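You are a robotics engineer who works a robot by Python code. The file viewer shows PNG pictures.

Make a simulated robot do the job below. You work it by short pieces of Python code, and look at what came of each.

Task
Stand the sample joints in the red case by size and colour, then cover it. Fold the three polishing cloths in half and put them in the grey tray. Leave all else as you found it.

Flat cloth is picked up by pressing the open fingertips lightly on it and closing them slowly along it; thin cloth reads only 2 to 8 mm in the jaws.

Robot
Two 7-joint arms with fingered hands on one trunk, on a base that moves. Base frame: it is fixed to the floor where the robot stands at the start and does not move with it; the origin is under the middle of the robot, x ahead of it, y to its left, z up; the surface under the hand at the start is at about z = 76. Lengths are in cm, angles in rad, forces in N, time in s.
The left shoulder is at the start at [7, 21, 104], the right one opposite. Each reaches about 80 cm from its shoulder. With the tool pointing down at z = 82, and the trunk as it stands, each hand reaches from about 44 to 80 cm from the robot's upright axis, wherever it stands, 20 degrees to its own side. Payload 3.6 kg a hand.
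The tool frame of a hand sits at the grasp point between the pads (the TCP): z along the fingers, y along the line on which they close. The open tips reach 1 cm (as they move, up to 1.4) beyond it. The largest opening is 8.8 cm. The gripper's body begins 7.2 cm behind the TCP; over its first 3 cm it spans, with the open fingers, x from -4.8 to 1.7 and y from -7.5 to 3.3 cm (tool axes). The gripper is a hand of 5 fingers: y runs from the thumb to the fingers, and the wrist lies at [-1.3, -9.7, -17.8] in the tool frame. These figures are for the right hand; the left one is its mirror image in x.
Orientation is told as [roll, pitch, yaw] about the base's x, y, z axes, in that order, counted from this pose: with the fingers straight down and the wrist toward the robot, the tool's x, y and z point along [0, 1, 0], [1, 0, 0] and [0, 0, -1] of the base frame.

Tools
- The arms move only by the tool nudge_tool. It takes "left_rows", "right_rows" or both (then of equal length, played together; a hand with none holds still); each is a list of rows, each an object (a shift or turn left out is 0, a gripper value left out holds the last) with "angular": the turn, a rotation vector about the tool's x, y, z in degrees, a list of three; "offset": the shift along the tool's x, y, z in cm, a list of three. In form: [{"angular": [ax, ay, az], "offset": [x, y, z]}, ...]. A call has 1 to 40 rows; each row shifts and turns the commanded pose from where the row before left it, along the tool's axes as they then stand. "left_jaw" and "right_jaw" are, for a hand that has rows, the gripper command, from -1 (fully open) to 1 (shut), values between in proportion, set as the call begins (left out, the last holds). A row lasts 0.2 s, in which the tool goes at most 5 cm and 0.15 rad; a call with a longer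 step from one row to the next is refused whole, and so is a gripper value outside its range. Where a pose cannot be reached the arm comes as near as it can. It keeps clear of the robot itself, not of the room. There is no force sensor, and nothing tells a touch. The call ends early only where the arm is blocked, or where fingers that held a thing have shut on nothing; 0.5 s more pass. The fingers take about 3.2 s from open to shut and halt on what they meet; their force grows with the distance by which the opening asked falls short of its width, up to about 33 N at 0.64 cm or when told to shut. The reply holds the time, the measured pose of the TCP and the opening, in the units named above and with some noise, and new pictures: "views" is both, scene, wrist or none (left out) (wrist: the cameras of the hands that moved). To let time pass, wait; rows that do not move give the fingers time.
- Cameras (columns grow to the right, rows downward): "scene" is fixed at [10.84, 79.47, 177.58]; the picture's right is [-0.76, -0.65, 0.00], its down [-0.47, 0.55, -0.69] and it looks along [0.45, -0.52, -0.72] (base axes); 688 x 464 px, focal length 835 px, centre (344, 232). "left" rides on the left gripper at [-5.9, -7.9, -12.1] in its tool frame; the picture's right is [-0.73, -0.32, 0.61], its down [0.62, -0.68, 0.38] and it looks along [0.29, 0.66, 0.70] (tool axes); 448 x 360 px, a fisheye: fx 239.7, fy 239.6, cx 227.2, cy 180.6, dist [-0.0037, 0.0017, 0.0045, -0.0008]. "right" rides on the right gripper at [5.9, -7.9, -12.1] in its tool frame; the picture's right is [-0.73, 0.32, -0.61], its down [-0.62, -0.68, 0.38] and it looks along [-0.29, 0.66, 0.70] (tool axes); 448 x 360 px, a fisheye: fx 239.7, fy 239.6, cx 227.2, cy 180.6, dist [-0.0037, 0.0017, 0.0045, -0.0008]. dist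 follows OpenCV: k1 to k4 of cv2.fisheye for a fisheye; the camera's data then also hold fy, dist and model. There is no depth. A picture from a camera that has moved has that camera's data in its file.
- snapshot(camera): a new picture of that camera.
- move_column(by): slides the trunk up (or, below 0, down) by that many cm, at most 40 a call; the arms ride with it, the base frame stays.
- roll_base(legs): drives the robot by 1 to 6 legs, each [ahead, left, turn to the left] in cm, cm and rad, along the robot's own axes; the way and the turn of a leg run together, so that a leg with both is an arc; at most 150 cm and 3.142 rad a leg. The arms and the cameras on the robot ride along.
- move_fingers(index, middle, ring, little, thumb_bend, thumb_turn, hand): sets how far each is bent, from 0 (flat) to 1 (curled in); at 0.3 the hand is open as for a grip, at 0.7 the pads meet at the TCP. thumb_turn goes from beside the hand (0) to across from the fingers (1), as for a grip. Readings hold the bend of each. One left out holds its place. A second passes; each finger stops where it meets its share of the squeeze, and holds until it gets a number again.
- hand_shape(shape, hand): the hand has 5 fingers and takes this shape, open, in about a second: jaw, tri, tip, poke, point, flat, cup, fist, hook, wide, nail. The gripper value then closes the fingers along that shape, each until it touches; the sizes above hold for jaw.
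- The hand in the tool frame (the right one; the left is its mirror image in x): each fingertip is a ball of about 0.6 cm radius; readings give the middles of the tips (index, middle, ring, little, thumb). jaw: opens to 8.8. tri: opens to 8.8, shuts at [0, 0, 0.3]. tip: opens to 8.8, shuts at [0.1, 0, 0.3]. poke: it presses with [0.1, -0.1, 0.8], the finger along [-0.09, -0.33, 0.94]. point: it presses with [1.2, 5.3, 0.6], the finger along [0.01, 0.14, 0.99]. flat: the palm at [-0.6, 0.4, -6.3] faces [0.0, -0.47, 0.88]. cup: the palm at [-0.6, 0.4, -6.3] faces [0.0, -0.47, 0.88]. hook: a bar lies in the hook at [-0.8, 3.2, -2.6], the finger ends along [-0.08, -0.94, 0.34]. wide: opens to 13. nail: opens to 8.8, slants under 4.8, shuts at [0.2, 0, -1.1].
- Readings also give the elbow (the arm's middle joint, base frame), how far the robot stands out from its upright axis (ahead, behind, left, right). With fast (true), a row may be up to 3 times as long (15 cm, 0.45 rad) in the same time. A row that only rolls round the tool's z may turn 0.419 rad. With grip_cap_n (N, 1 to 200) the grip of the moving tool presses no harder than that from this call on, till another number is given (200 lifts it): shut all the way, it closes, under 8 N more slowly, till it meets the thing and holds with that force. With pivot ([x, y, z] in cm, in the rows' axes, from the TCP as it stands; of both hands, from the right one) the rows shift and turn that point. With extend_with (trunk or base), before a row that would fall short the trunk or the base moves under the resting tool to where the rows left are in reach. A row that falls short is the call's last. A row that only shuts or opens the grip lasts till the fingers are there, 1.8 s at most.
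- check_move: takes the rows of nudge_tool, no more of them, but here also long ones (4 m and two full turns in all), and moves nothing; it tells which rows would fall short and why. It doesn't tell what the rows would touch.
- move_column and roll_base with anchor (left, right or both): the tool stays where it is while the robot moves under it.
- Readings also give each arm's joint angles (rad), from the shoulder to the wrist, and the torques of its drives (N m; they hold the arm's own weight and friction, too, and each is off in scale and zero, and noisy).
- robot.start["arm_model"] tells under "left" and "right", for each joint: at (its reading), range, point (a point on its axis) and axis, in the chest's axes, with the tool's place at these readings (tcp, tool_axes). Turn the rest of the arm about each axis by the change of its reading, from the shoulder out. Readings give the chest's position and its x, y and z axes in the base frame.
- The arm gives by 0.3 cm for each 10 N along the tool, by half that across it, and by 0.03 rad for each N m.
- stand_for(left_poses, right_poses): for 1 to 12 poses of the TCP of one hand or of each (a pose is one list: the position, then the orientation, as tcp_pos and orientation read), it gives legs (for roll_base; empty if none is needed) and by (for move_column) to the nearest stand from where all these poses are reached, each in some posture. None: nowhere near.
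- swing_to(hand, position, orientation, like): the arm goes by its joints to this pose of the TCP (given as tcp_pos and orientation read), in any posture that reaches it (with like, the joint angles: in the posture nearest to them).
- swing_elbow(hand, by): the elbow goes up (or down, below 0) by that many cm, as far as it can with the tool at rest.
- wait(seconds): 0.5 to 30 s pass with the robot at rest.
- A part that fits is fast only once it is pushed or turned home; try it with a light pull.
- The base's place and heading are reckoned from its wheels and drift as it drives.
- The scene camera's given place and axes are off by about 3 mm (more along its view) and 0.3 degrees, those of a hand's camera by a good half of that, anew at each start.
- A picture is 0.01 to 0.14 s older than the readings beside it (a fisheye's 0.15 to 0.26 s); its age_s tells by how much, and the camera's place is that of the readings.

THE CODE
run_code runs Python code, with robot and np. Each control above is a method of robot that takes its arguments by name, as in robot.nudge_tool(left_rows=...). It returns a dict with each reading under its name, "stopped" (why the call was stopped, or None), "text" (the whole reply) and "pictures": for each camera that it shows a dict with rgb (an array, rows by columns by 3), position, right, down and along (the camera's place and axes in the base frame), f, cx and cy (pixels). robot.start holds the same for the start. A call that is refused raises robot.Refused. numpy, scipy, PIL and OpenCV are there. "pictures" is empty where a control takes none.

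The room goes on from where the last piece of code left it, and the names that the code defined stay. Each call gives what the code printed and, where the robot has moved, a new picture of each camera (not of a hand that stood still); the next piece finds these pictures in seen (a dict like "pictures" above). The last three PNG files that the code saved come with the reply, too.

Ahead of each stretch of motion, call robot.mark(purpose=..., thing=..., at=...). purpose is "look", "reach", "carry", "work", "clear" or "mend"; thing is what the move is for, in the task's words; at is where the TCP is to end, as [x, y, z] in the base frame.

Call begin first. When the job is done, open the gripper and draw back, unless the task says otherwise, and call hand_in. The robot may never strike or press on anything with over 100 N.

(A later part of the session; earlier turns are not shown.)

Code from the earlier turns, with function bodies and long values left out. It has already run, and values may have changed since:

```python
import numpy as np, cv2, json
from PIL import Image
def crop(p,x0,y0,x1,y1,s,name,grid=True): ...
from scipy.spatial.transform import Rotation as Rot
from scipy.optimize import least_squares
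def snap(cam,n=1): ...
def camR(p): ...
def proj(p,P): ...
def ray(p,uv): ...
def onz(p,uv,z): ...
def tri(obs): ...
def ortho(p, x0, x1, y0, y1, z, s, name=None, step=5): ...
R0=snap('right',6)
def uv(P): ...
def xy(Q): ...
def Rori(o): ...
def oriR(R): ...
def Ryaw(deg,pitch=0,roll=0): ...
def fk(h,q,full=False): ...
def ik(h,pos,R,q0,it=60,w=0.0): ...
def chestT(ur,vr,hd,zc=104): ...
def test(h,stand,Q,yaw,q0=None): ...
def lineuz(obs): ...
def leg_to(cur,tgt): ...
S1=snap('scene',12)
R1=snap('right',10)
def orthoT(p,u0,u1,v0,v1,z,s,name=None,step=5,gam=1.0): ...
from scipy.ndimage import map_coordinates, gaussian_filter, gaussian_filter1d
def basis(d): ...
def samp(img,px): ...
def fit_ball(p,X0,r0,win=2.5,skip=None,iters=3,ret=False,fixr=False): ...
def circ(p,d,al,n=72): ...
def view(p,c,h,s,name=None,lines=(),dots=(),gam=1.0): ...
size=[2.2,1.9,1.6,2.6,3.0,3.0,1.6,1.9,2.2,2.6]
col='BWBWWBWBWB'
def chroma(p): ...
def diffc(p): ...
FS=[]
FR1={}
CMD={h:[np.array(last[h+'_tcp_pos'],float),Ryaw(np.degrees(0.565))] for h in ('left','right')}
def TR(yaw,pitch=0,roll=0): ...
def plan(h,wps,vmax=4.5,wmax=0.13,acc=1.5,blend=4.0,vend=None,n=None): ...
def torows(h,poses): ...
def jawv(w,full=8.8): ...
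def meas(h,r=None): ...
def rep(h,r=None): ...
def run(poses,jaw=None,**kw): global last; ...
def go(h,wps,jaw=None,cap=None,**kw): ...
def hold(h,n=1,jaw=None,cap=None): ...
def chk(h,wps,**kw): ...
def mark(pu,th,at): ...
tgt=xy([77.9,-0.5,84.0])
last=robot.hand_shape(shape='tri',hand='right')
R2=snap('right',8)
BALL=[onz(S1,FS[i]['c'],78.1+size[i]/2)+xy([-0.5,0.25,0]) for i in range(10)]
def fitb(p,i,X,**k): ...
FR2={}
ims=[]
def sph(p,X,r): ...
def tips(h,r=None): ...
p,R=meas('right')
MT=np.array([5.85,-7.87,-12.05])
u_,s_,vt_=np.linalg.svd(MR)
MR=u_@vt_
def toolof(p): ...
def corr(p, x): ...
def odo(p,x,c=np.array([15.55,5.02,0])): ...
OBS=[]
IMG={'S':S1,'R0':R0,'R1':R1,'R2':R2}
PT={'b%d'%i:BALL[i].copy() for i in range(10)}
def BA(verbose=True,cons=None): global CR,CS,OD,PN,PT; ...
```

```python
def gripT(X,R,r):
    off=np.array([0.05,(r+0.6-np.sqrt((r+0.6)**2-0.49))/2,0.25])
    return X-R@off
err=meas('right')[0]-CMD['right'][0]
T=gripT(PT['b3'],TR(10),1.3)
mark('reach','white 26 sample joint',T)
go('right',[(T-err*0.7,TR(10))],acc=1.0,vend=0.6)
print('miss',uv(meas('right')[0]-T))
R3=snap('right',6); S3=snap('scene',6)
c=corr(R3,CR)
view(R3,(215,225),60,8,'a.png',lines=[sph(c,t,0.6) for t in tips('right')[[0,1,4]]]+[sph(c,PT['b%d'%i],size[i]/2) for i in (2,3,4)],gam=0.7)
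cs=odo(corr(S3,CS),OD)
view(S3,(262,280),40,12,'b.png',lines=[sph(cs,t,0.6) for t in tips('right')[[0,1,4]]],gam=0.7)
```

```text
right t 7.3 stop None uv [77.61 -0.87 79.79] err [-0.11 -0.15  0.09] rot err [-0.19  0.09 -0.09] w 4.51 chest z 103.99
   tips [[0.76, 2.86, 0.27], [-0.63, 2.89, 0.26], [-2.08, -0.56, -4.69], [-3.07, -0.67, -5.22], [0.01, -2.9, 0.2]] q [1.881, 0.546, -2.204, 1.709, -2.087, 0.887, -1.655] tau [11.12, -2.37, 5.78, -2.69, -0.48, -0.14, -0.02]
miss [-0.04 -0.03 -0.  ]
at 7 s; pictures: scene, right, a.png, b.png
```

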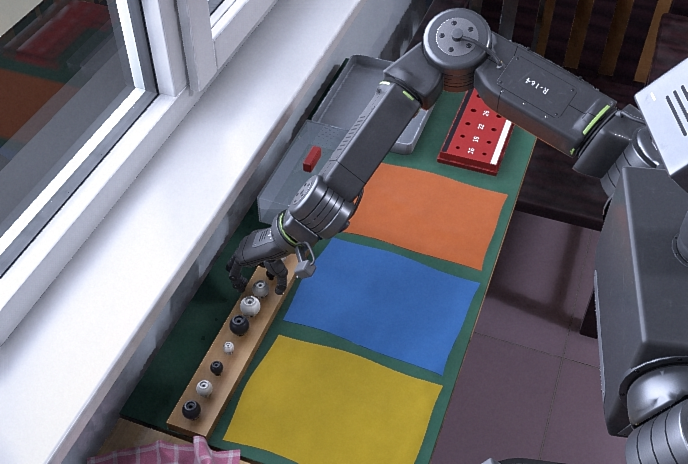

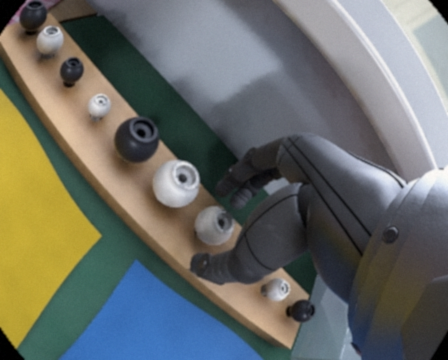

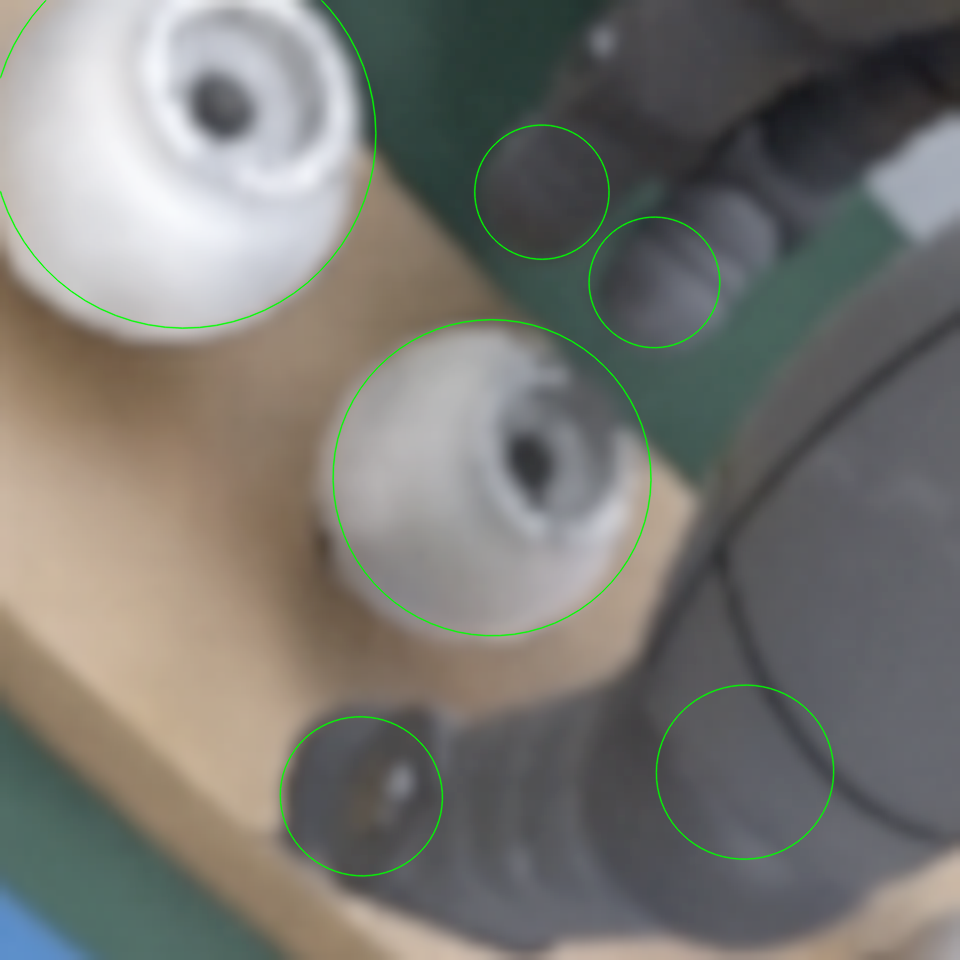

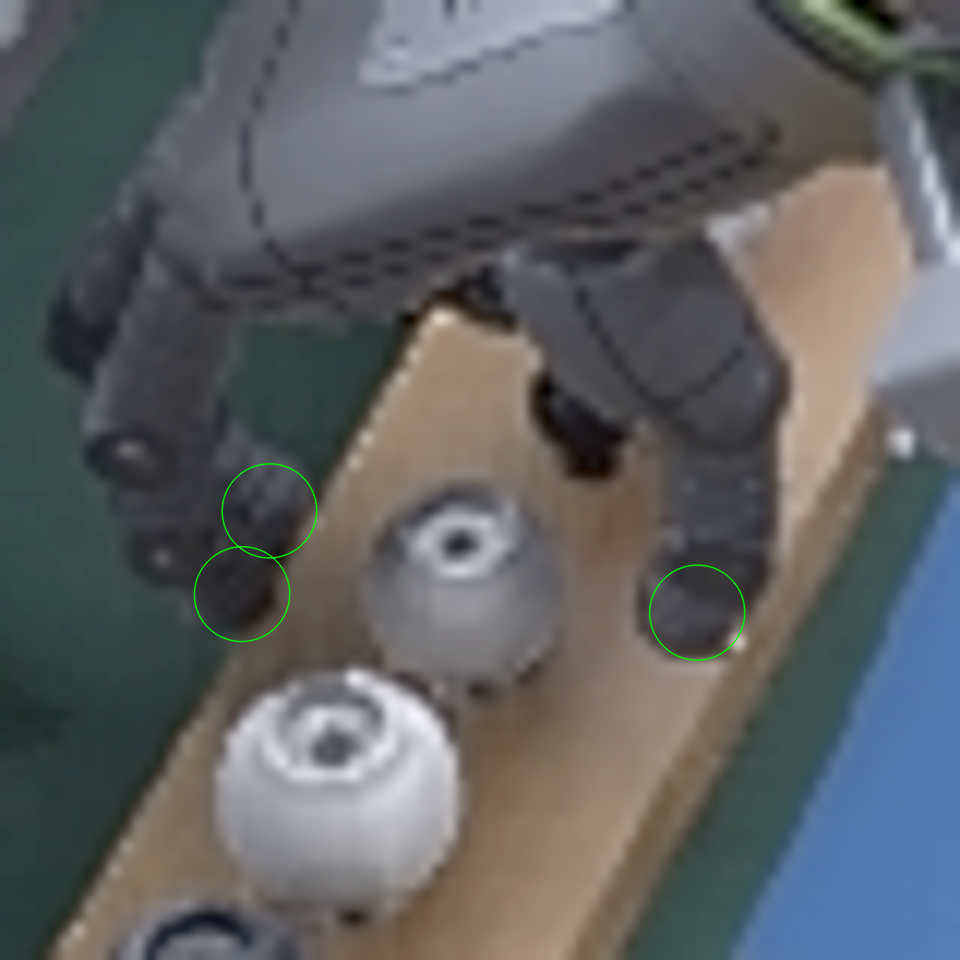

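```python
def addballs(name,p,idx,show='a.png',win=3,sg=0.3):
    IMG[name]=p; c=corr(p,CR); ims=[]
    for i in idx:
        f=fitb(c,i,PT['b%d'%i],win=win)
        D=np.linalg.norm(PT['b%d'%i]-c['position'])
        ok=f['n']>=40 and abs(2*D*np.sin(f['al'])-size[i])<0.2
        print(i,col[i],size[i],'d px',f['c']-proj(c,PT['b%d'%i]),'dia %.2f'%(2*D*np.sin(f['al'])),f['n'],ok)
        if ok: OBS.append((name,'b%d'%i,f['c'],sg))
        ims.append(view(p,f['c'],28,4,lines=[circ(c,f['d'],f['al'])],gam=0.8))
    while len(ims)%5: ims.append(ims[0]*0)
    if show: Image.fromarray(np.vstack([np.hstack(ims[k:k+5]) for k in range(0,len(ims),5)])).save(show)
addballs('R3',R3,[9,8,7,6,5,4,3,1,0])
C=BA()
p,R=toolof(R3); print('tool by camera',uv(p),'by reading',uv(meas('right')[0]),Rot.from_matrix(R@meas('right')[1].T).as_rotvec(degrees=True))
print('ball in tool',R.T@(PT['b3']-p))
```

```text
9 B 2.6 d px [-2.04  3.63] dia 2.74 42 True
8 W 2.2 d px [-0.25  3.08] dia 2.27 68 True
7 B 1.9 d px [-0.12  3.14] dia 1.78 68 True
6 W 1.6 d px [-0.27  2.68] dia 1.60 57 True
5 B 3.0 d px [-0.82  2.68] dia 2.84 56 True
4 W 3.0 d px [-1.84  2.29] dia 3.00 51 True
3 W 2.6 d px [-2.08  1.  ] dia 2.61 62 True
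1 W 1.9 d px [-1.61  0.  ] dia 1.89 48 True
0 B 2.2 d px [-2.45  0.12] dia 2.05 68 True
R0 rms 0.32 max 0.77 b3
R1 rms 0.17 max 0.32 b3
R2 rms 0.17 max 0.34 b9
R3 rms 0.33 max 1.20 b9
S rms 0.10 max 0.27 b5
CR [-0.   -0.    0.02 -0.18  0.09 -0.04] CS [ 0.09  0.04 -0.32  0.04  0.24 -0.03] OD [-0.18  0.06  0.17]
b0 [ 77.95 -12.21  79.06] [0.18 0.15 0.17]
b1 [77.91 -8.49 78.95] [0.17 0.15 0.17]
b2 [77.86 -4.65 78.77] [0.17 0.14 0.17]
b3 [77.79 -0.83 79.3 ] [0.16 0.13 0.17]
b4 [77.75  2.94 79.49] [0.16 0.13 0.17]
b5 [77.76  6.75 79.45] [0.16 0.13 0.17]
b6 [77.69 10.53 78.82] [0.16 0.14 0.17]
b7 [77.66 14.33 78.92] [0.16 0.14 0.17]
b8 [77.63 18.14 79.14] [0.16 0.14 0.17]
b9 [77.54 21.93 79.25] [0.16 0.15 0.17]
tool by camera [77.6  -0.89 79.81] by reading [77.61 -0.87 79.79] [-0.04  0.02  0.05]
ball in tool [0.03 0.2  0.51]
at 7 s; pictures: a.png
```

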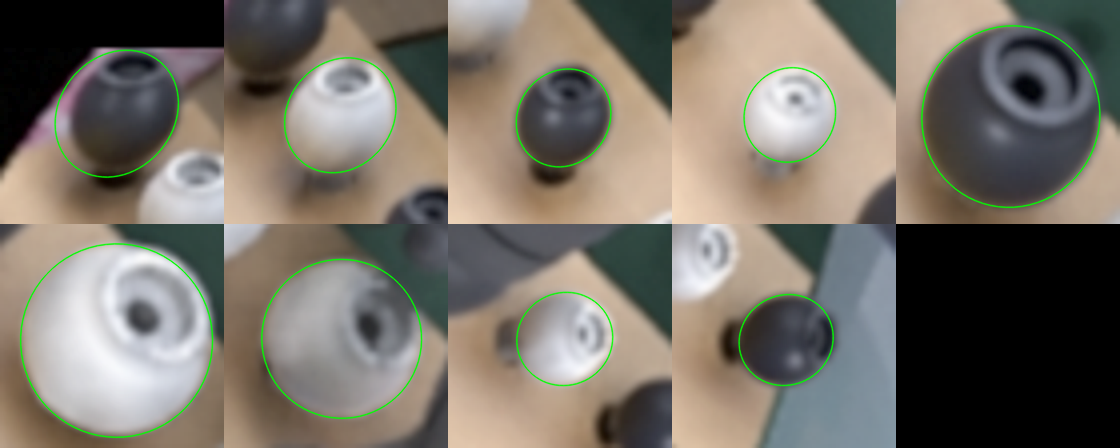

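```python
OBS=[o for o in OBS if not(o[0]=='R3' and o[1]=='b9')]; C=BA(False)
p,R=toolof(R3); T=gripT(PT['b3'],R,1.3); d=T-p; print(uv(d))
mark('reach','white 26 sample joint',T)
run({'right':[(CMD['right'][0]+d,CMD['right'][1])]})
hold('right',1,jaw=1.0,cap=6)
print(last['right_bend'])
R4=snap('right',6); S4=snap('scene',6)
c=corr(R4,CR)
view(R4,(215,225),60,8,'a.png',lines=[sph(c,t,0.6) for t in tips('right')[[0,1,4]]]+[sph(c,PT['b%d'%i],size[i]/2) for i in (3,4)],gam=0.7)
cs=odo(corr(S4,CS),OD)
view(S4,(262,280),40,12,'b.png',lines=[sph(cs,t,0.6) for t in tips('right')[[0,1,4]]],gam=0.7)
```

```text
[ 0.14  0.   -0.26]
right t 7.9 stop None uv [77.72 -0.87 79.52] err [-0.14 -0.16  0.08] rot err [-0.19  0.09 -0.09] w 4.51 chest z 103.99
   tips [[0.76, 2.86, 0.27], [-0.63, 2.89, 0.26], [-2.08, -0.56, -4.69], [-3.07, -0.67, -5.22], [0.01, -2.9, 0.2]] q [1.874, 0.545, -2.206, 1.702, -2.091, 0.883, -1.655] tau [10.86, -2.27, 5.4, -2.6, -0.47, -0.13, 0.06]
right t 10.1 stop None uv [77.7  -0.86 79.55] err [-0.15 -0.15  0.11] rot err [-0.19  0.09  0.02] w 1.71 chest z 103.99
   tips [[0.78, 1.49, 0.37], [-0.77, 1.38, 0.24], [-2.14, -0.61, -5.03], [-3.02, -0.72, -5.53], [0.07, -1.91, 0.3]] q [1.876, 0.545, -2.204, 1.702, -2.091, 0.883, -1.653] tau [11.46, -1.27, 5.37, -2.28, -0.27, -0.08, -0.05]
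[0.62, 0.63, 0.98, 0.99, 0.6, 1.0]
at 10 s; pictures: scene, right, a.png, b.png
```

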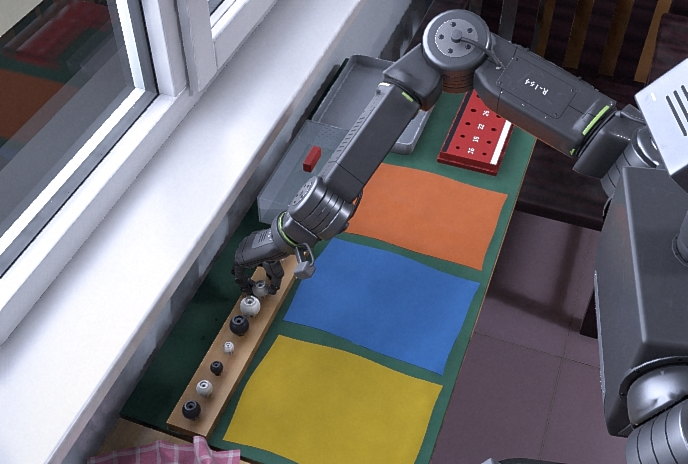

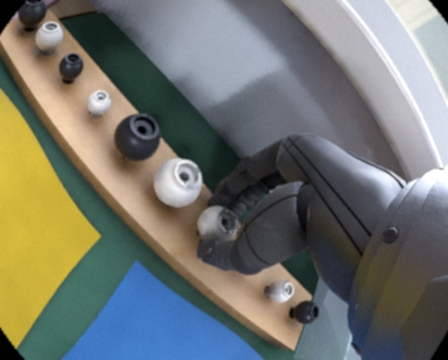

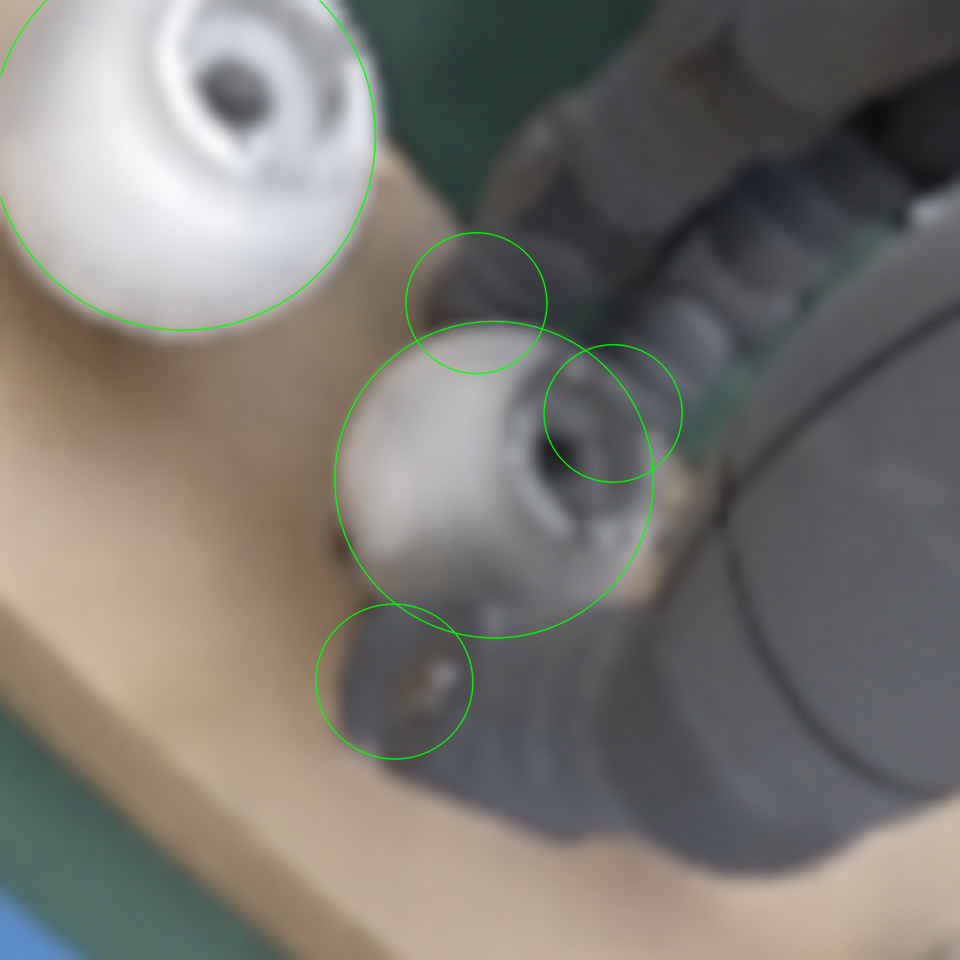

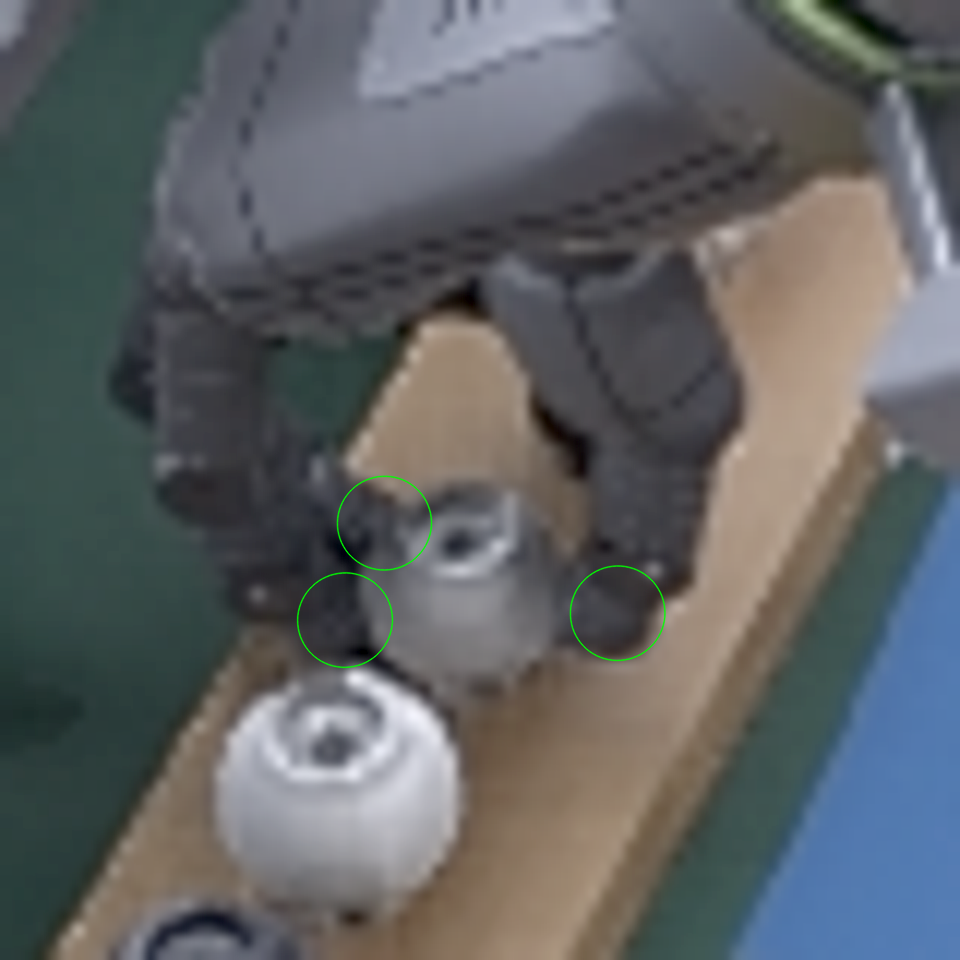

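```python
GR=dict(p=R4,tool=toolof(R4))
print('ball in tool',GR['tool'][1].T@(PT['b3']-GR['tool'][0]))
p0=CMD['right'][0].copy()
tgt=xy([55.5,-45,85.5])
mark('carry','white 26 sample joint',xy([54.2,-56.5,80.3]))
go('right',[(p0+[0,0,6],None,3.0),(tgt,TR(-27))],acc=1.0,vend=1.5)
R5=snap('right',8); S5=snap('scene',6)
view(R5,(215,235),120,4,'a.png',gam=0.8)
cs=odo(corr(S5,CS),OD)
view(S5,proj(cs,CMD['right'][0]),40,12,'b.png',gam=0.7)
```

```text
ball in tool [0.06 0.12 0.25]
right t 14.5 stop None uv [ 55.36 -45.11  85.6 ] err [-0.14 -0.11  0.1 ] rot err [-0.19  0.31  0.13] w 1.93 chest z 103.94
   tips [[0.75, 1.39, 0.35], [-0.77, 1.38, 0.24], [-2.2, -0.25, -5.5], [-3.1, -0.55, -5.92], [0.2, -1.84, 0.19]] q [1.611, 2.215, -1.609, 2.337, -2.086, 1.157, -2.234] tau [-2.86, -1.81, 5.92, -1.03, -0.4, -0.36, -0.03]
at 14 s; pictures: scene, right, a.png, b.png
```

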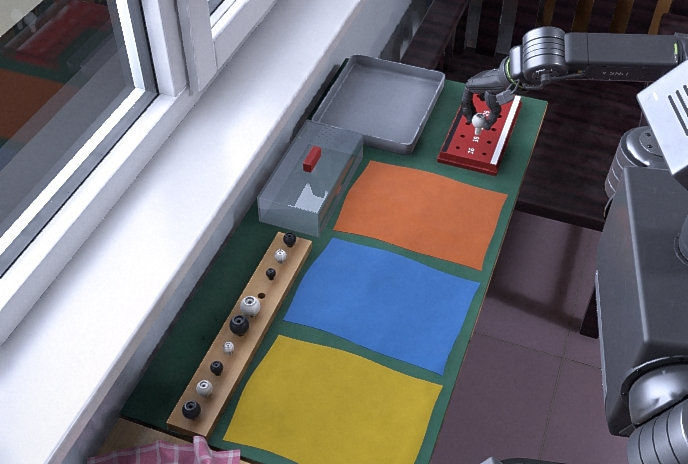

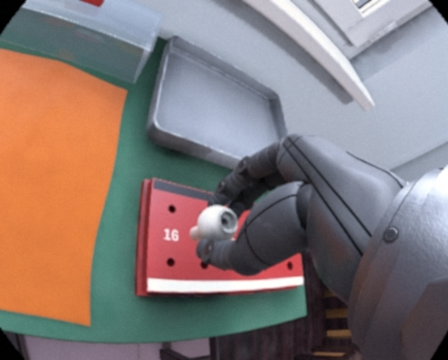

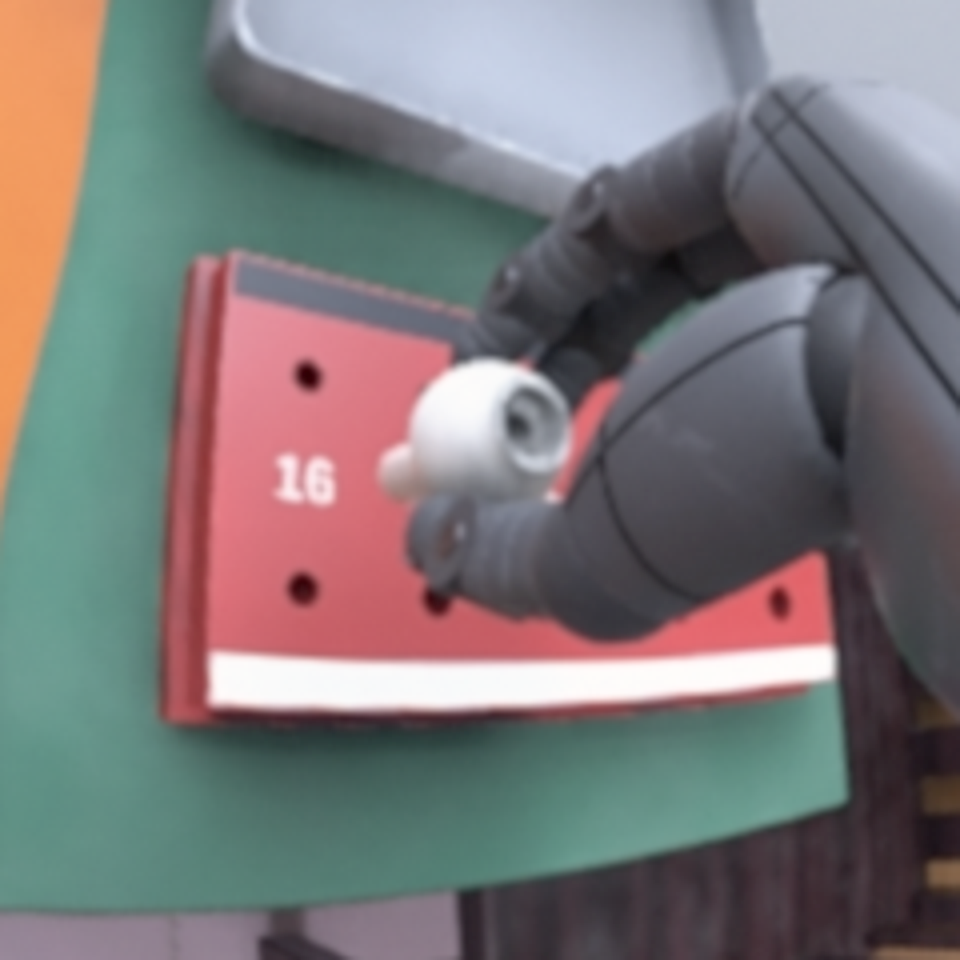

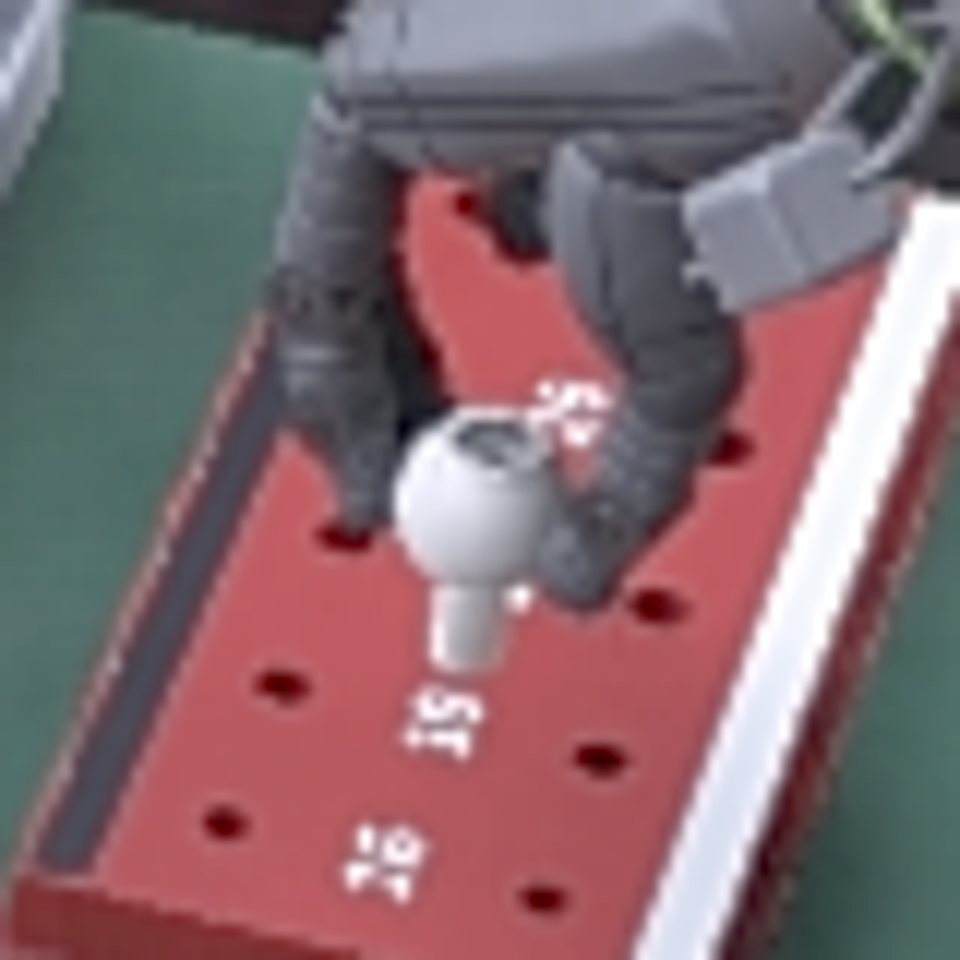

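```python
c=corr(R5,CR); pt,Rt=toolof(R5)
X0=pt+Rt@np.array([0.06,0.05,0.25])
f=fit_ball(c,X0,1.3,win=3,skip=[(160,290)]); print(f['c'],f['rpx'],f['n'],proj(c,X0), 1.3/np.sin(f['al']),np.linalg.norm(X0-c['position']))
def ring(p,Cc,ax,r,n=48):
    ax=ax/np.linalg.norm(ax); a=np.cross(ax,[1,0.3,0.]); a/=np.linalg.norm(a); b=np.cross(ax,a); ph=np.linspace(0,2*np.pi,n)
    return proj(p,Cc+r*(np.cos(ph)[:,None]*a+np.sin(ph)[:,None]*b))
crop(R5,180,193,250,253,14,'a.png')
crop(R3,148,152,248,252,10,'b.png')
crop(S5,462,105,497,140,26,'c.png')
```

```text
[217.63 226.23] 21.430148951629143 30 [215.94 225.29] 14.560118499245137 15.715939779152842
at 14 s; pictures: a.png, b.png, c.png
```

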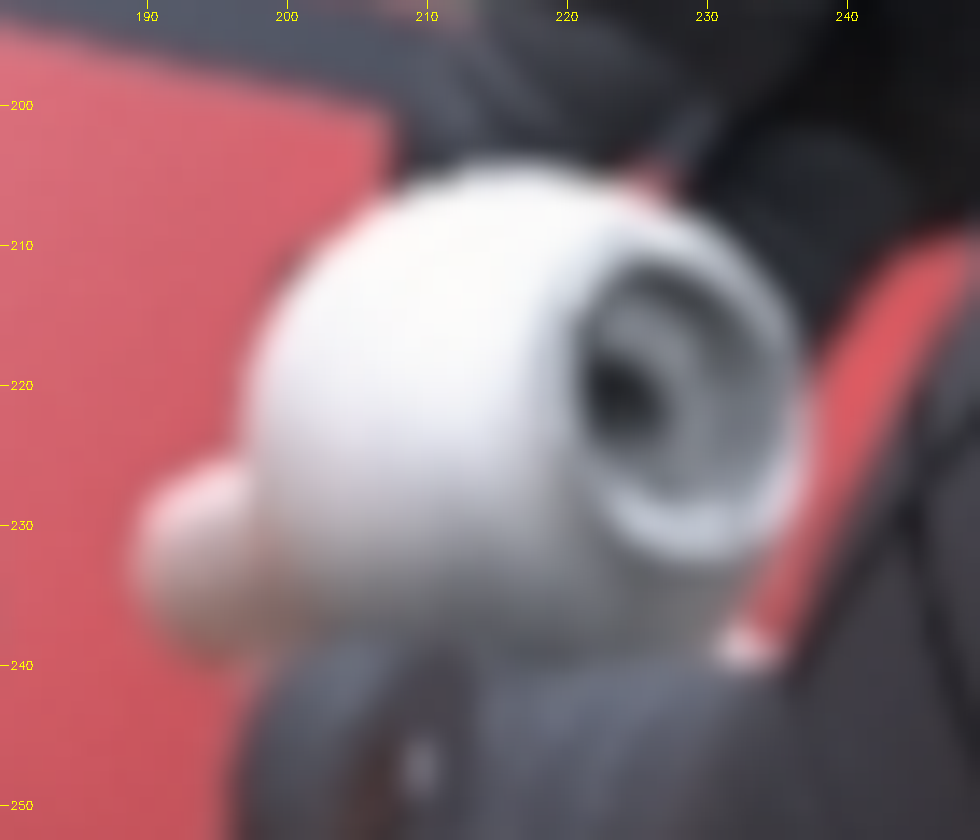

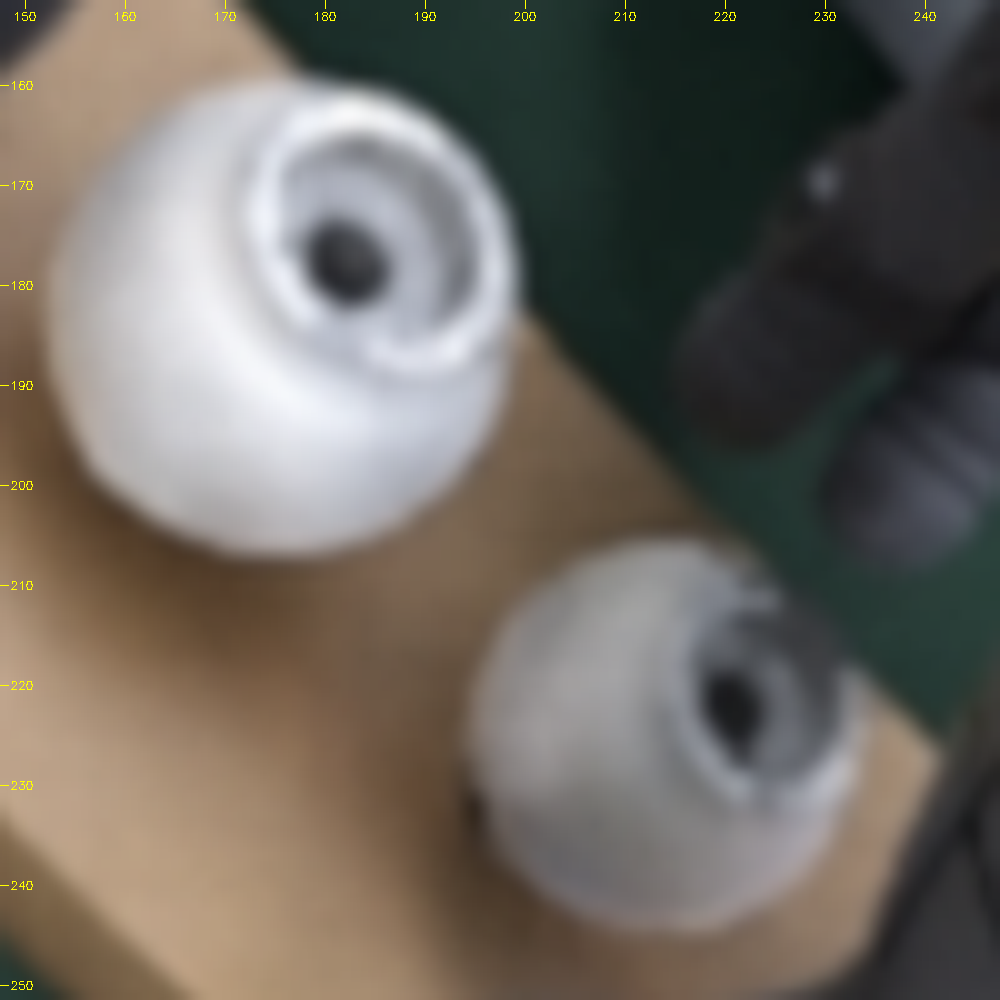

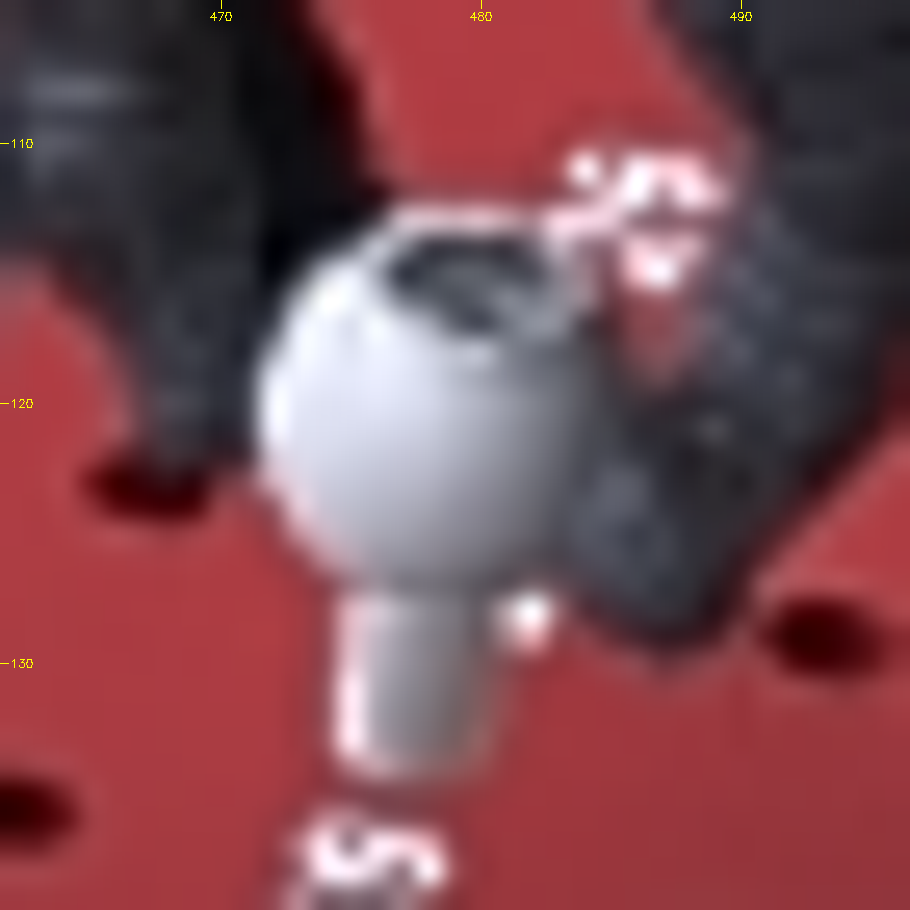

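```python
def lin(p,g=2.2):
    q=dict(p); q['rgb']=255*(p['rgb']/255.)**g; return q
for g in (1,1.6,2.2):
    out=[]
    for nm,p in (('R2',R2),('R3',R3),('S',S1)):
        c=C[nm]
        for i in (7,5,4,3,0):
            q=lin(c,g); f=fit_ball(q,PT['b%d'%i],size[i]/2,skip=[(50,130),(245,295)] if nm=='S' else None); D=np.linalg.norm(PT['b%d'%i]-c['position'])
            out.append('%s%.1f:%.2f'%(col[i],size[i],2*D*np.sin(f['al'])))
    print(g,out)
def render(c,Cc,ax,r,sh,box,ss=4):
    x0,y0,x1,y1=box
    X,Y=np.meshgrid(x0-0.5+(np.arange((x1-x0)*ss)+.5)/ss,y0-0.5+(np.arange((y1-y0)*ss)+.5)/ss)
    d=ray(c,np.stack([X,Y],-1)); a=ax/np.linalg.norm(ax); e1=np.cross([0,1,0.],a); e1/=np.linalg.norm(e1); e2=np.cross(a,e1)
    B=np.array([e1,e2,a]); d=d@B.T; o=B@(c['position']-Cc)/r
    h,rs,hf,rh=sh
    b=d@o; disc=b*b-(o@o-1); hit=disc>0; t=-b-np.sqrt(np.maximum(disc,0)); P=o+d*t[...,None]
    lab=np.where(hit,1,0); F=P.copy()
    Q=o+d*((h-o[2])/d[...,2])[...,None]; rq=np.hypot(Q[...,0],Q[...,1]); top=hit&(P[...,2]>h)
    lab[top]=0; m=rq<np.sqrt(1-h*h); lab[m]=2; F[m]=Q[m]
    W=o+d*((hf-o[2])/d[...,2])[...,None]; rw=np.hypot(W[...,0],W[...,1]); m=rq<rs
    lab[m]=3; F[m]=W[m]; lab[m&(rw<rs)]=4; lab[m&(rw<rh)]=5
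    return lab,F
def synth(c,Cc,ax,r,sh,box,mask,sig,ss=4,ret=False):
    lab,F=render(c,Cc,ax,r,sh,box,ss); x,y,z=F[...,0],F[...,1],F[...,2]; one=np.ones_like(x)
    cols=[]
    for l,fs in ((0,[one]),(1,[one,x,y,z,x*x,x*y,y*y,x*z,y*z]),(2,[one,x,y]),(3,[one,x,y]),(4,[one,x,y]),(5,[one])):
        m=(lab==l)
        for f_ in fs:
            im=cv2.GaussianBlur((m*f_).astype(np.float32),(0,0),sig*ss,borderType=cv2.BORDER_REPLICATE)
            cols.append(cv2.resize(im,(box[2]-box[0],box[3]-box[1]),interpolation=cv2.INTER_AREA))
    Am=np.stack(cols,-1); I=((c['rgb'][box[1]:box[3],box[0]:box[2]]/255.)**2.2).mean(-1); I=I/I[mask].mean()
    Aa=Am[mask]; co=np.linalg.solve(Aa.T@Aa+1e-4*np.eye(Aa.shape[1]),Aa.T@I[mask])
    if ret: return I,Am@co
    return Aa@co-I[mask]
def mkmask(c,Cc,r,ax,rad=0.8,mar=2.0):
    cc=proj(c,Cc); rp=r/np.linalg.norm(Cc-c['position'])*c['f']; box=(int(cc[0]-rp*1.2-3),int(cc[1]-rp*1.2-3),int(cc[0]+rp*1.2+4),int(cc[1]+rp*1.2+4))
    X,Y=np.meshgrid(np.arange(box[0],box[2]),np.arange(box[1],box[3])); d=ray(c,np.stack([X,Y],-1))
    v=Cc-c['position']; D=np.linalg.norm(v); ang=np.arccos(np.clip(d@v/D,-1,1))*c['f']
    s=proj(c,Cc+0.75*r*ax)
    return box,(ang<rp-mar)&(np.hypot(X-s[0],Y-s[1])<rad*rp)
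ims=[]
for nm,i in (('R3',4),('R3',5),('R3',3),('R2',4),('R2',5),('R2',3)):
    c=C[nm]; Cc=PT['b%d'%i]; r=size[i]/2; up=np.array([0,0,1.]); box,mask=mkmask(c,Cc,r,up)
    s=least_squares(lambda x:synth(c,Cc,up,r,x[:4],box,mask,x[4]),[0.8,0.44,0.55,0.17,1.2],diff_step=0.02,x_scale=[.02,.02,.02,.02,.1],max_nfev=25)
    print(nm,i,s.x.round(3).tolist(),np.sqrt((s.fun**2).mean()).round(3))
    I,M=synth(c,Cc,up,r,s.x[:4],box,mask,s.x[4],ret=True)
    ims.append(np.vstack([cv2.resize((np.clip(z*mask/I[mask].max(),0,1)**(1/2.2)*255).astype(np.uint8),(220,220),interpolation=cv2.INTER_CUBIC) for z in (I,M)]))
Image.fromarray(np.hstack(ims)).save('a.png')
```

```text
1 ['B1.9:1.80', 'B3.0:2.90', 'W3.0:3.01', 'W2.6:2.61', 'B2.2:2.08', 'B1.9:1.80', 'B3.0:2.90', 'W3.0:3.02', 'W2.6:2.61', 'B2.2:2.08', 'B1.9:1.82', 'B3.0:2.86', 'W3.0:3.02', 'W2.6:2.64', 'B2.2:2.09']
1.6 ['B1.9:1.84', 'B3.0:2.95', 'W3.0:2.98', 'W2.6:2.60', 'B2.2:2.13', 'B1.9:1.84', 'B3.0:2.93', 'W3.0:2.99', 'W2.6:2.59', 'B2.2:2.13', 'B1.9:1.84', 'B3.0:2.88', 'W3.0:3.01', 'W2.6:2.64', 'B2.2:2.11']
2.2 ['B1.9:1.88', 'B3.0:2.98', 'W3.0:2.96', 'W2.6:2.57', 'B2.2:2.17', 'B1.9:1.87', 'B3.0:2.96', 'W3.0:2.97', 'W2.6:2.58', 'B2.2:2.16', 'B1.9:1.86', 'B3.0:2.90', 'W3.0:3.01', 'W2.6:2.64', 'B2.2:2.13']
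R3 4 [0.853, 0.505, 0.581, 0.2, 1.279] 0.09
R3 5 [0.829, 0.453, 0.569, 0.217, 1.047] 0.222
R3 3 [0.857, 0.496, 0.574, 0.22, 0.969] 0.091
R2 4 [0.861, 0.493, 0.605, 0.207, 1.043] 0.075
R2 5 [0.839, 0.466, 0.583, 0.209, 0.961] 0.137
R2 3 [0.837, 0.399, 0.656, 0.174, 1.205] 0.081
at 14 s; pictures: a.png
```

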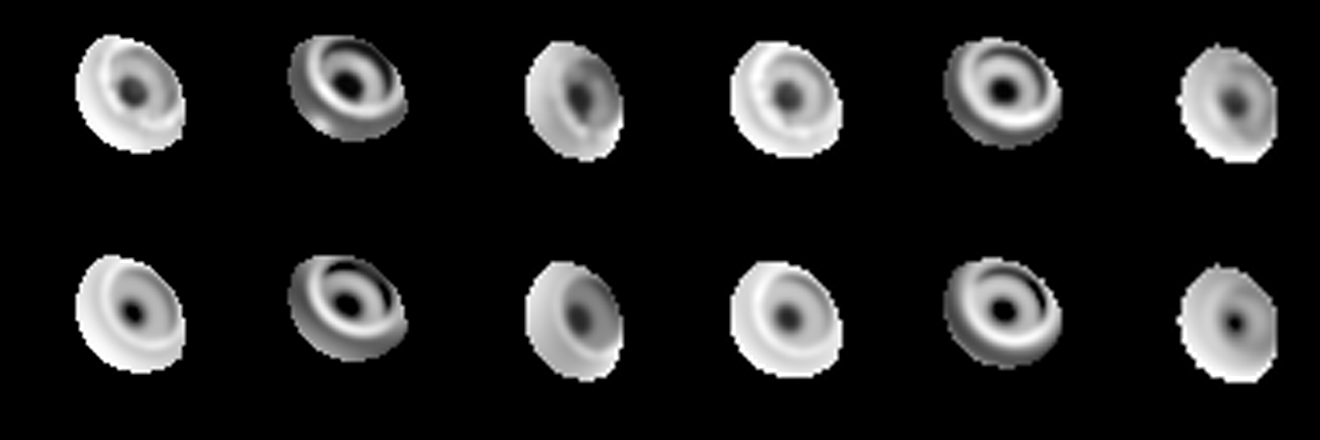

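```python
SH=(0.845,0.485,0.58,0.21)
def axof(x,Rt=np.eye(3)): 
    a=np.array([np.tan(np.radians(x[0])),np.tan(np.radians(x[1])),1.]); return xy(a/np.linalg.norm(a))
def fit_tilt(c,Cc,r,x0=(0,0),rad=0.8):
    best=None
    for it in range(2):
        box,mask=mkmask(c,Cc,r,axof(x0),rad)
        if it==0:
            g=[(np.sum(synth(c,Cc,axof((x0[0]+a,x0[1]+b)),r,SH,box,mask,1.1,ss=2)**2),(x0[0]+a,x0[1]+b)) for a in (-10,-5,0,5,10) for b in (-10,-5,0,5,10)]
            x0=min(g)[1]; continue
        s=least_squares(lambda x:synth(c,Cc,axof(x-100),r,SH,box,mask,1.1),np.array(x0)+100.,diff_step=0.007,max_nfev=15); x0=s.x-100
    return x0,np.sqrt((s.fun**2).mean())
for nm,i in (('R3',4),('R3',5),('R3',3),('R2',4),('R2',5),('R2',3),('R3',6),('R3',7)):
    c=C[nm]; f=fit_ball(lin(c),PT['b%d'%i],size[i]/2,skip=[(50,130)]); Cc=c['position']+f['d']*np.linalg.norm(PT['b%d'%i]-c['position'])
    print(nm,i,fit_tilt(c,Cc,size[i]/2))
def held_center(c,X0,r,skip=[(45,100),(225,330)]):
    f=fit_ball(lin(c),X0,r*0.99,win=2.5,skip=skip,fixr=True)
    return c['position']+f['d']*np.linalg.norm(X0-c['position']),f
ims=[]
for p in (R4,R5):
    c=corr(p,CR); pt,Rt=toolof(p); X0=pt+Rt@np.array([0.03,0.1,0.22])
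    Cc,f=held_center(c,X0,1.3,skip=[(70,110),(200,320)])
    x,e=fit_tilt(c,Cc,1.3); ax=axof(x); print('centre tool',Rt.T@(Cc-pt),f['n'],f['mad'],'tilt',x,e,'axis in tool',Rt.T@ax)
    ims.append(view(p,f['c'],32,8,lines=[sph(c,Cc,1.3),ring(c,Cc+ax*1.3*SH[0],ax,1.3*SH[1]),ring(c,Cc-ax*2.6,ax,0.45),(ring(c,Cc-ax*2.9,ax,0.45),(0,0,255))],dots=f['edge'][::2]))
Image.fromarray(np.hstack(ims)).save('a.png')
```

```text
R3 4 (array([1.11, 0.  ]), np.float64(0.08417761889884803))
R3 5 (array([-0.68,  0.09]), np.float64(0.25010277409899484))
R3 3 (array([ 0.57, -0.52]), np.float64(0.09480798344675335))
R2 4 (array([1.78, 0.17]), np.float64(0.06691466350929942))
R2 5 (array([-0.14, -0.18]), np.float64(0.14391307570075734))
R2 3 (array([ 8.82, -4.32]), np.float64(0.0949562241447629))
R3 6 (array([-7.93, -6.27]), np.float64(0.05880124693078638))
R3 7 (array([0.27, 0.75]), np.float64(0.34964773855991793))
centre tool [0.01 0.07 0.23] 24 0.250180773207491 tilt [ 1.38 -3.77] 0.15603648567851633 axis in tool [-0.07  0.01 -1.  ]
centre tool [0.03 0.12 0.21] 28 0.09838280816235684 tilt [-1.02 -1.48] 0.09515397667283612 axis in tool [-0.03 -0.01 -1.  ]
at 14 s; pictures: a.png
```

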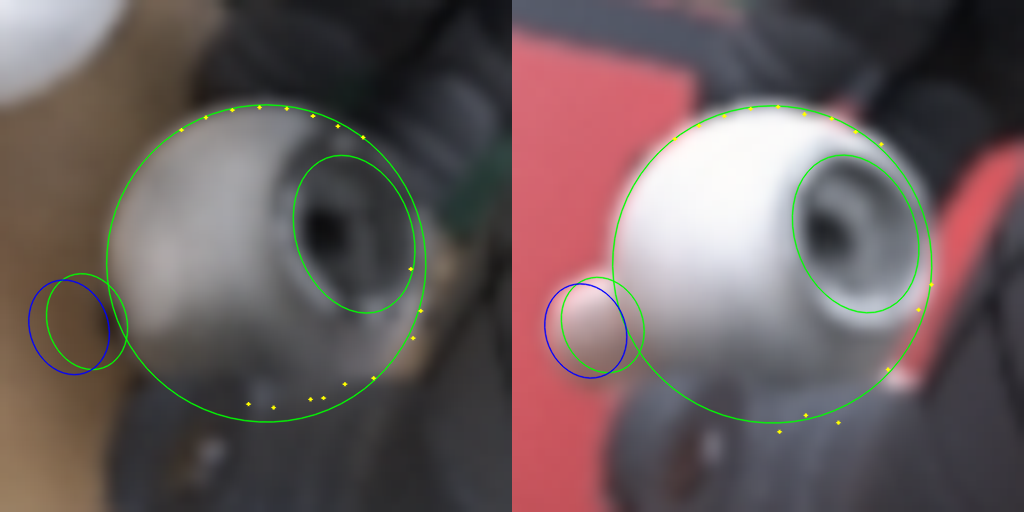

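```python
HD={16:0.72,19:0.84,22:0.96,26:1.1,30:1.25}
def fit_hole(c,X0,r0,win=0.25,skip=None,fixr=False):
    img=(c['rgb'][...,:1]/255.)**2.2*np.ones(3); X=np.array(X0,float); r=r0
    ph=np.radians(np.arange(0,360,7.5)); keep=np.ones(len(ph),bool)
    for lo,hi in (skip or []): keep&=~(((np.degrees(ph)-lo)%360)<=((hi-lo)%360))
    ph=ph[keep]; e=xy(np.stack([np.cos(ph),np.sin(ph),0*ph],-1))
    for it in range(3):
        t=np.arange(-win-.05,win+.051,0.01); P=X+e[:,None,:]*(r+t)[None,:,None]
        v=samp(img,proj(c,P))[...,0]; g=gaussian_filter1d(v,2,axis=1,order=1,mode='nearest')[:,5:-5]
        j=g.argmax(1); ok=(j>0)&(j<g.shape[1]-1); E=P[np.arange(len(ph)),j+5][ok]
        s=least_squares(lambda x:np.hypot(E[:,0]-x[0],E[:,1]-x[1])-(r0 if fixr else x[2]),[X[0],X[1],r],loss='cauchy',f_scale=0.025)
        X[:2]=s.x[:2]; r=r0 if fixr else s.x[2]; win=min(win,0.2)
    return dict(X=X,r=r,c=proj(c,X),n=int((np.abs(s.fun)<0.05).sum()),E=E)
hpx={'B16':(457,147),'B19':(461.8,135.3),'B22':(467,123),'B26':(472.8,109.8),'B30':(478.7,95.3),'W16':(483.7,153.2),'W19':(488.3,141.4),'W22':(493.1,128.8),'W26':(498.4,115.4),'W30':(504,101)}
for k,px in hpx.items():
    f=fit_hole(C['S'],onz(C['S'],px,78.1),HD[int(k[1:])]/2); print(k,uv(f['X']),'d %.2f'%(2*f['r']),f['n'],f['c']-px)
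    OBS.append(('S',k,f['c'],0.2)); PT[k]=f['X']
IMG['R5']=R5; c=corr(R5,CR); L_=[]
for k,px in {'W16':(170.3,262),'B16':(171.7,208.3),'W30':(289.5,265.5)}.items():
    f=fit_hole(c,onz(c,px,78.1),HD[int(k[1:])]/2); print(k,uv(f['X']),'d %.2f'%(2*f['r']),f['n'],f['c']-px); OBS.append(('R5',k,f['c'],0.3 if k!='W30' else 0.5))
    L_.append(ring(c,f['X'],np.array([0,0,1.]),f['r']))
def cons(D):
    z=np.array([D[k][2] for k in hpx]); return (z-z.mean())/0.01
C=BA(cons=cons)
view(R5,(230,240),75,6,'a.png',lines=L_)
```

```text
B16 [ 58.81 -45.1   78.1 ] d 0.77 45 [0.32 0.14]
B19 [ 58.85 -48.55  78.1 ] d 0.90 42 [0.27 0.46]
B22 [ 58.9 -52.5  78.1] d 0.96 48 [0.4  0.14]
B26 [ 58.93 -56.76  78.1 ] d 1.05 43 [0.25 0.16]
B30 [ 58.95 -61.59  78.1 ] d 1.23 46 [0.57 0.31]
W16 [ 53.83 -45.15  78.1 ] d 0.75 42 [0.23 0.22]
W19 [ 53.84 -48.63  78.1 ] d 0.83 48 [0.29 0.43]
W22 [ 53.89 -52.54  78.1 ] d 0.96 43 [0.3  0.32]
W26 [ 53.95 -56.82  78.1 ] d 1.11 45 [0.14 0.24]
W30 [ 53.98 -61.62  78.1 ] d 1.20 42 [0.26 0.16]
W16 [ 53.8 -45.2  78.1] d 0.81 48 [-0.02 -0.16]
B16 [ 58.82 -45.14  78.1 ] d 0.81 48 [-0.1   0.21]
W30 [ 54.02 -61.73  78.1 ] d 1.22 44 [-0.   -0.13]
R0 rms 0.32 max 0.77 b3
R1 rms 0.19 max 0.34 b9
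R2 rms 0.11 max 0.25 b3
R3 rms 0.13 max 0.25 b4
R5 rms 0.10 max 0.21 W30
S rms 0.07 max 0.24 b5
CR [-0.01  0.01  0.   -0.18  0.09 -0.05] CS [ 0.06  0.04 -0.43  0.04  0.26 -0.04] OD [-0.18  0.05  0.16]
B16 [ 58.78 -45.09  78.15] [0.18 0.15 0.2 ]
B19 [ 58.82 -48.54  78.15] [0.18 0.17 0.2 ]
B22 [ 58.86 -52.49  78.15] [0.19 0.18 0.2 ]
B26 [ 58.9  -56.75  78.15] [0.19 0.19 0.2 ]
B30 [ 58.92 -61.58  78.15] [0.2 0.2 0.2]
W16 [ 53.78 -45.15  78.15] [0.16 0.15 0.2 ]
W19 [ 53.8  -48.62  78.15] [0.18 0.17 0.2 ]
W22 [ 53.86 -52.53  78.15] [0.18 0.18 0.2 ]
W26 [ 53.92 -56.82  78.15] [0.19 0.19 0.2 ]
W30 [ 53.95 -61.62  78.15] [0.19 0.2  0.2 ]
b0 [ 77.93 -12.23  79.06] [0.17 0.14 0.17]
b1 [77.9  -8.5  78.94] [0.16 0.14 0.17]
b2 [77.85 -4.66 78.76] [0.16 0.14 0.17]
b3 [77.78 -0.83 79.29] [0.16 0.13 0.17]
b4 [77.73  2.93 79.48] [0.16 0.13 0.17]
b5 [77.75  6.75 79.43] [0.15 0.13 0.17]
b6 [77.67 10.53 78.8 ] [0.15 0.13 0.17]
b7 [77.65 14.33 78.91] [0.15 0.13 0.17]
b8 [77.61 18.15 79.12] [0.15 0.13 0.16]
b9 [77.56 21.94 79.26] [0.16 0.14 0.17]
at 14 s; pictures: a.png
```

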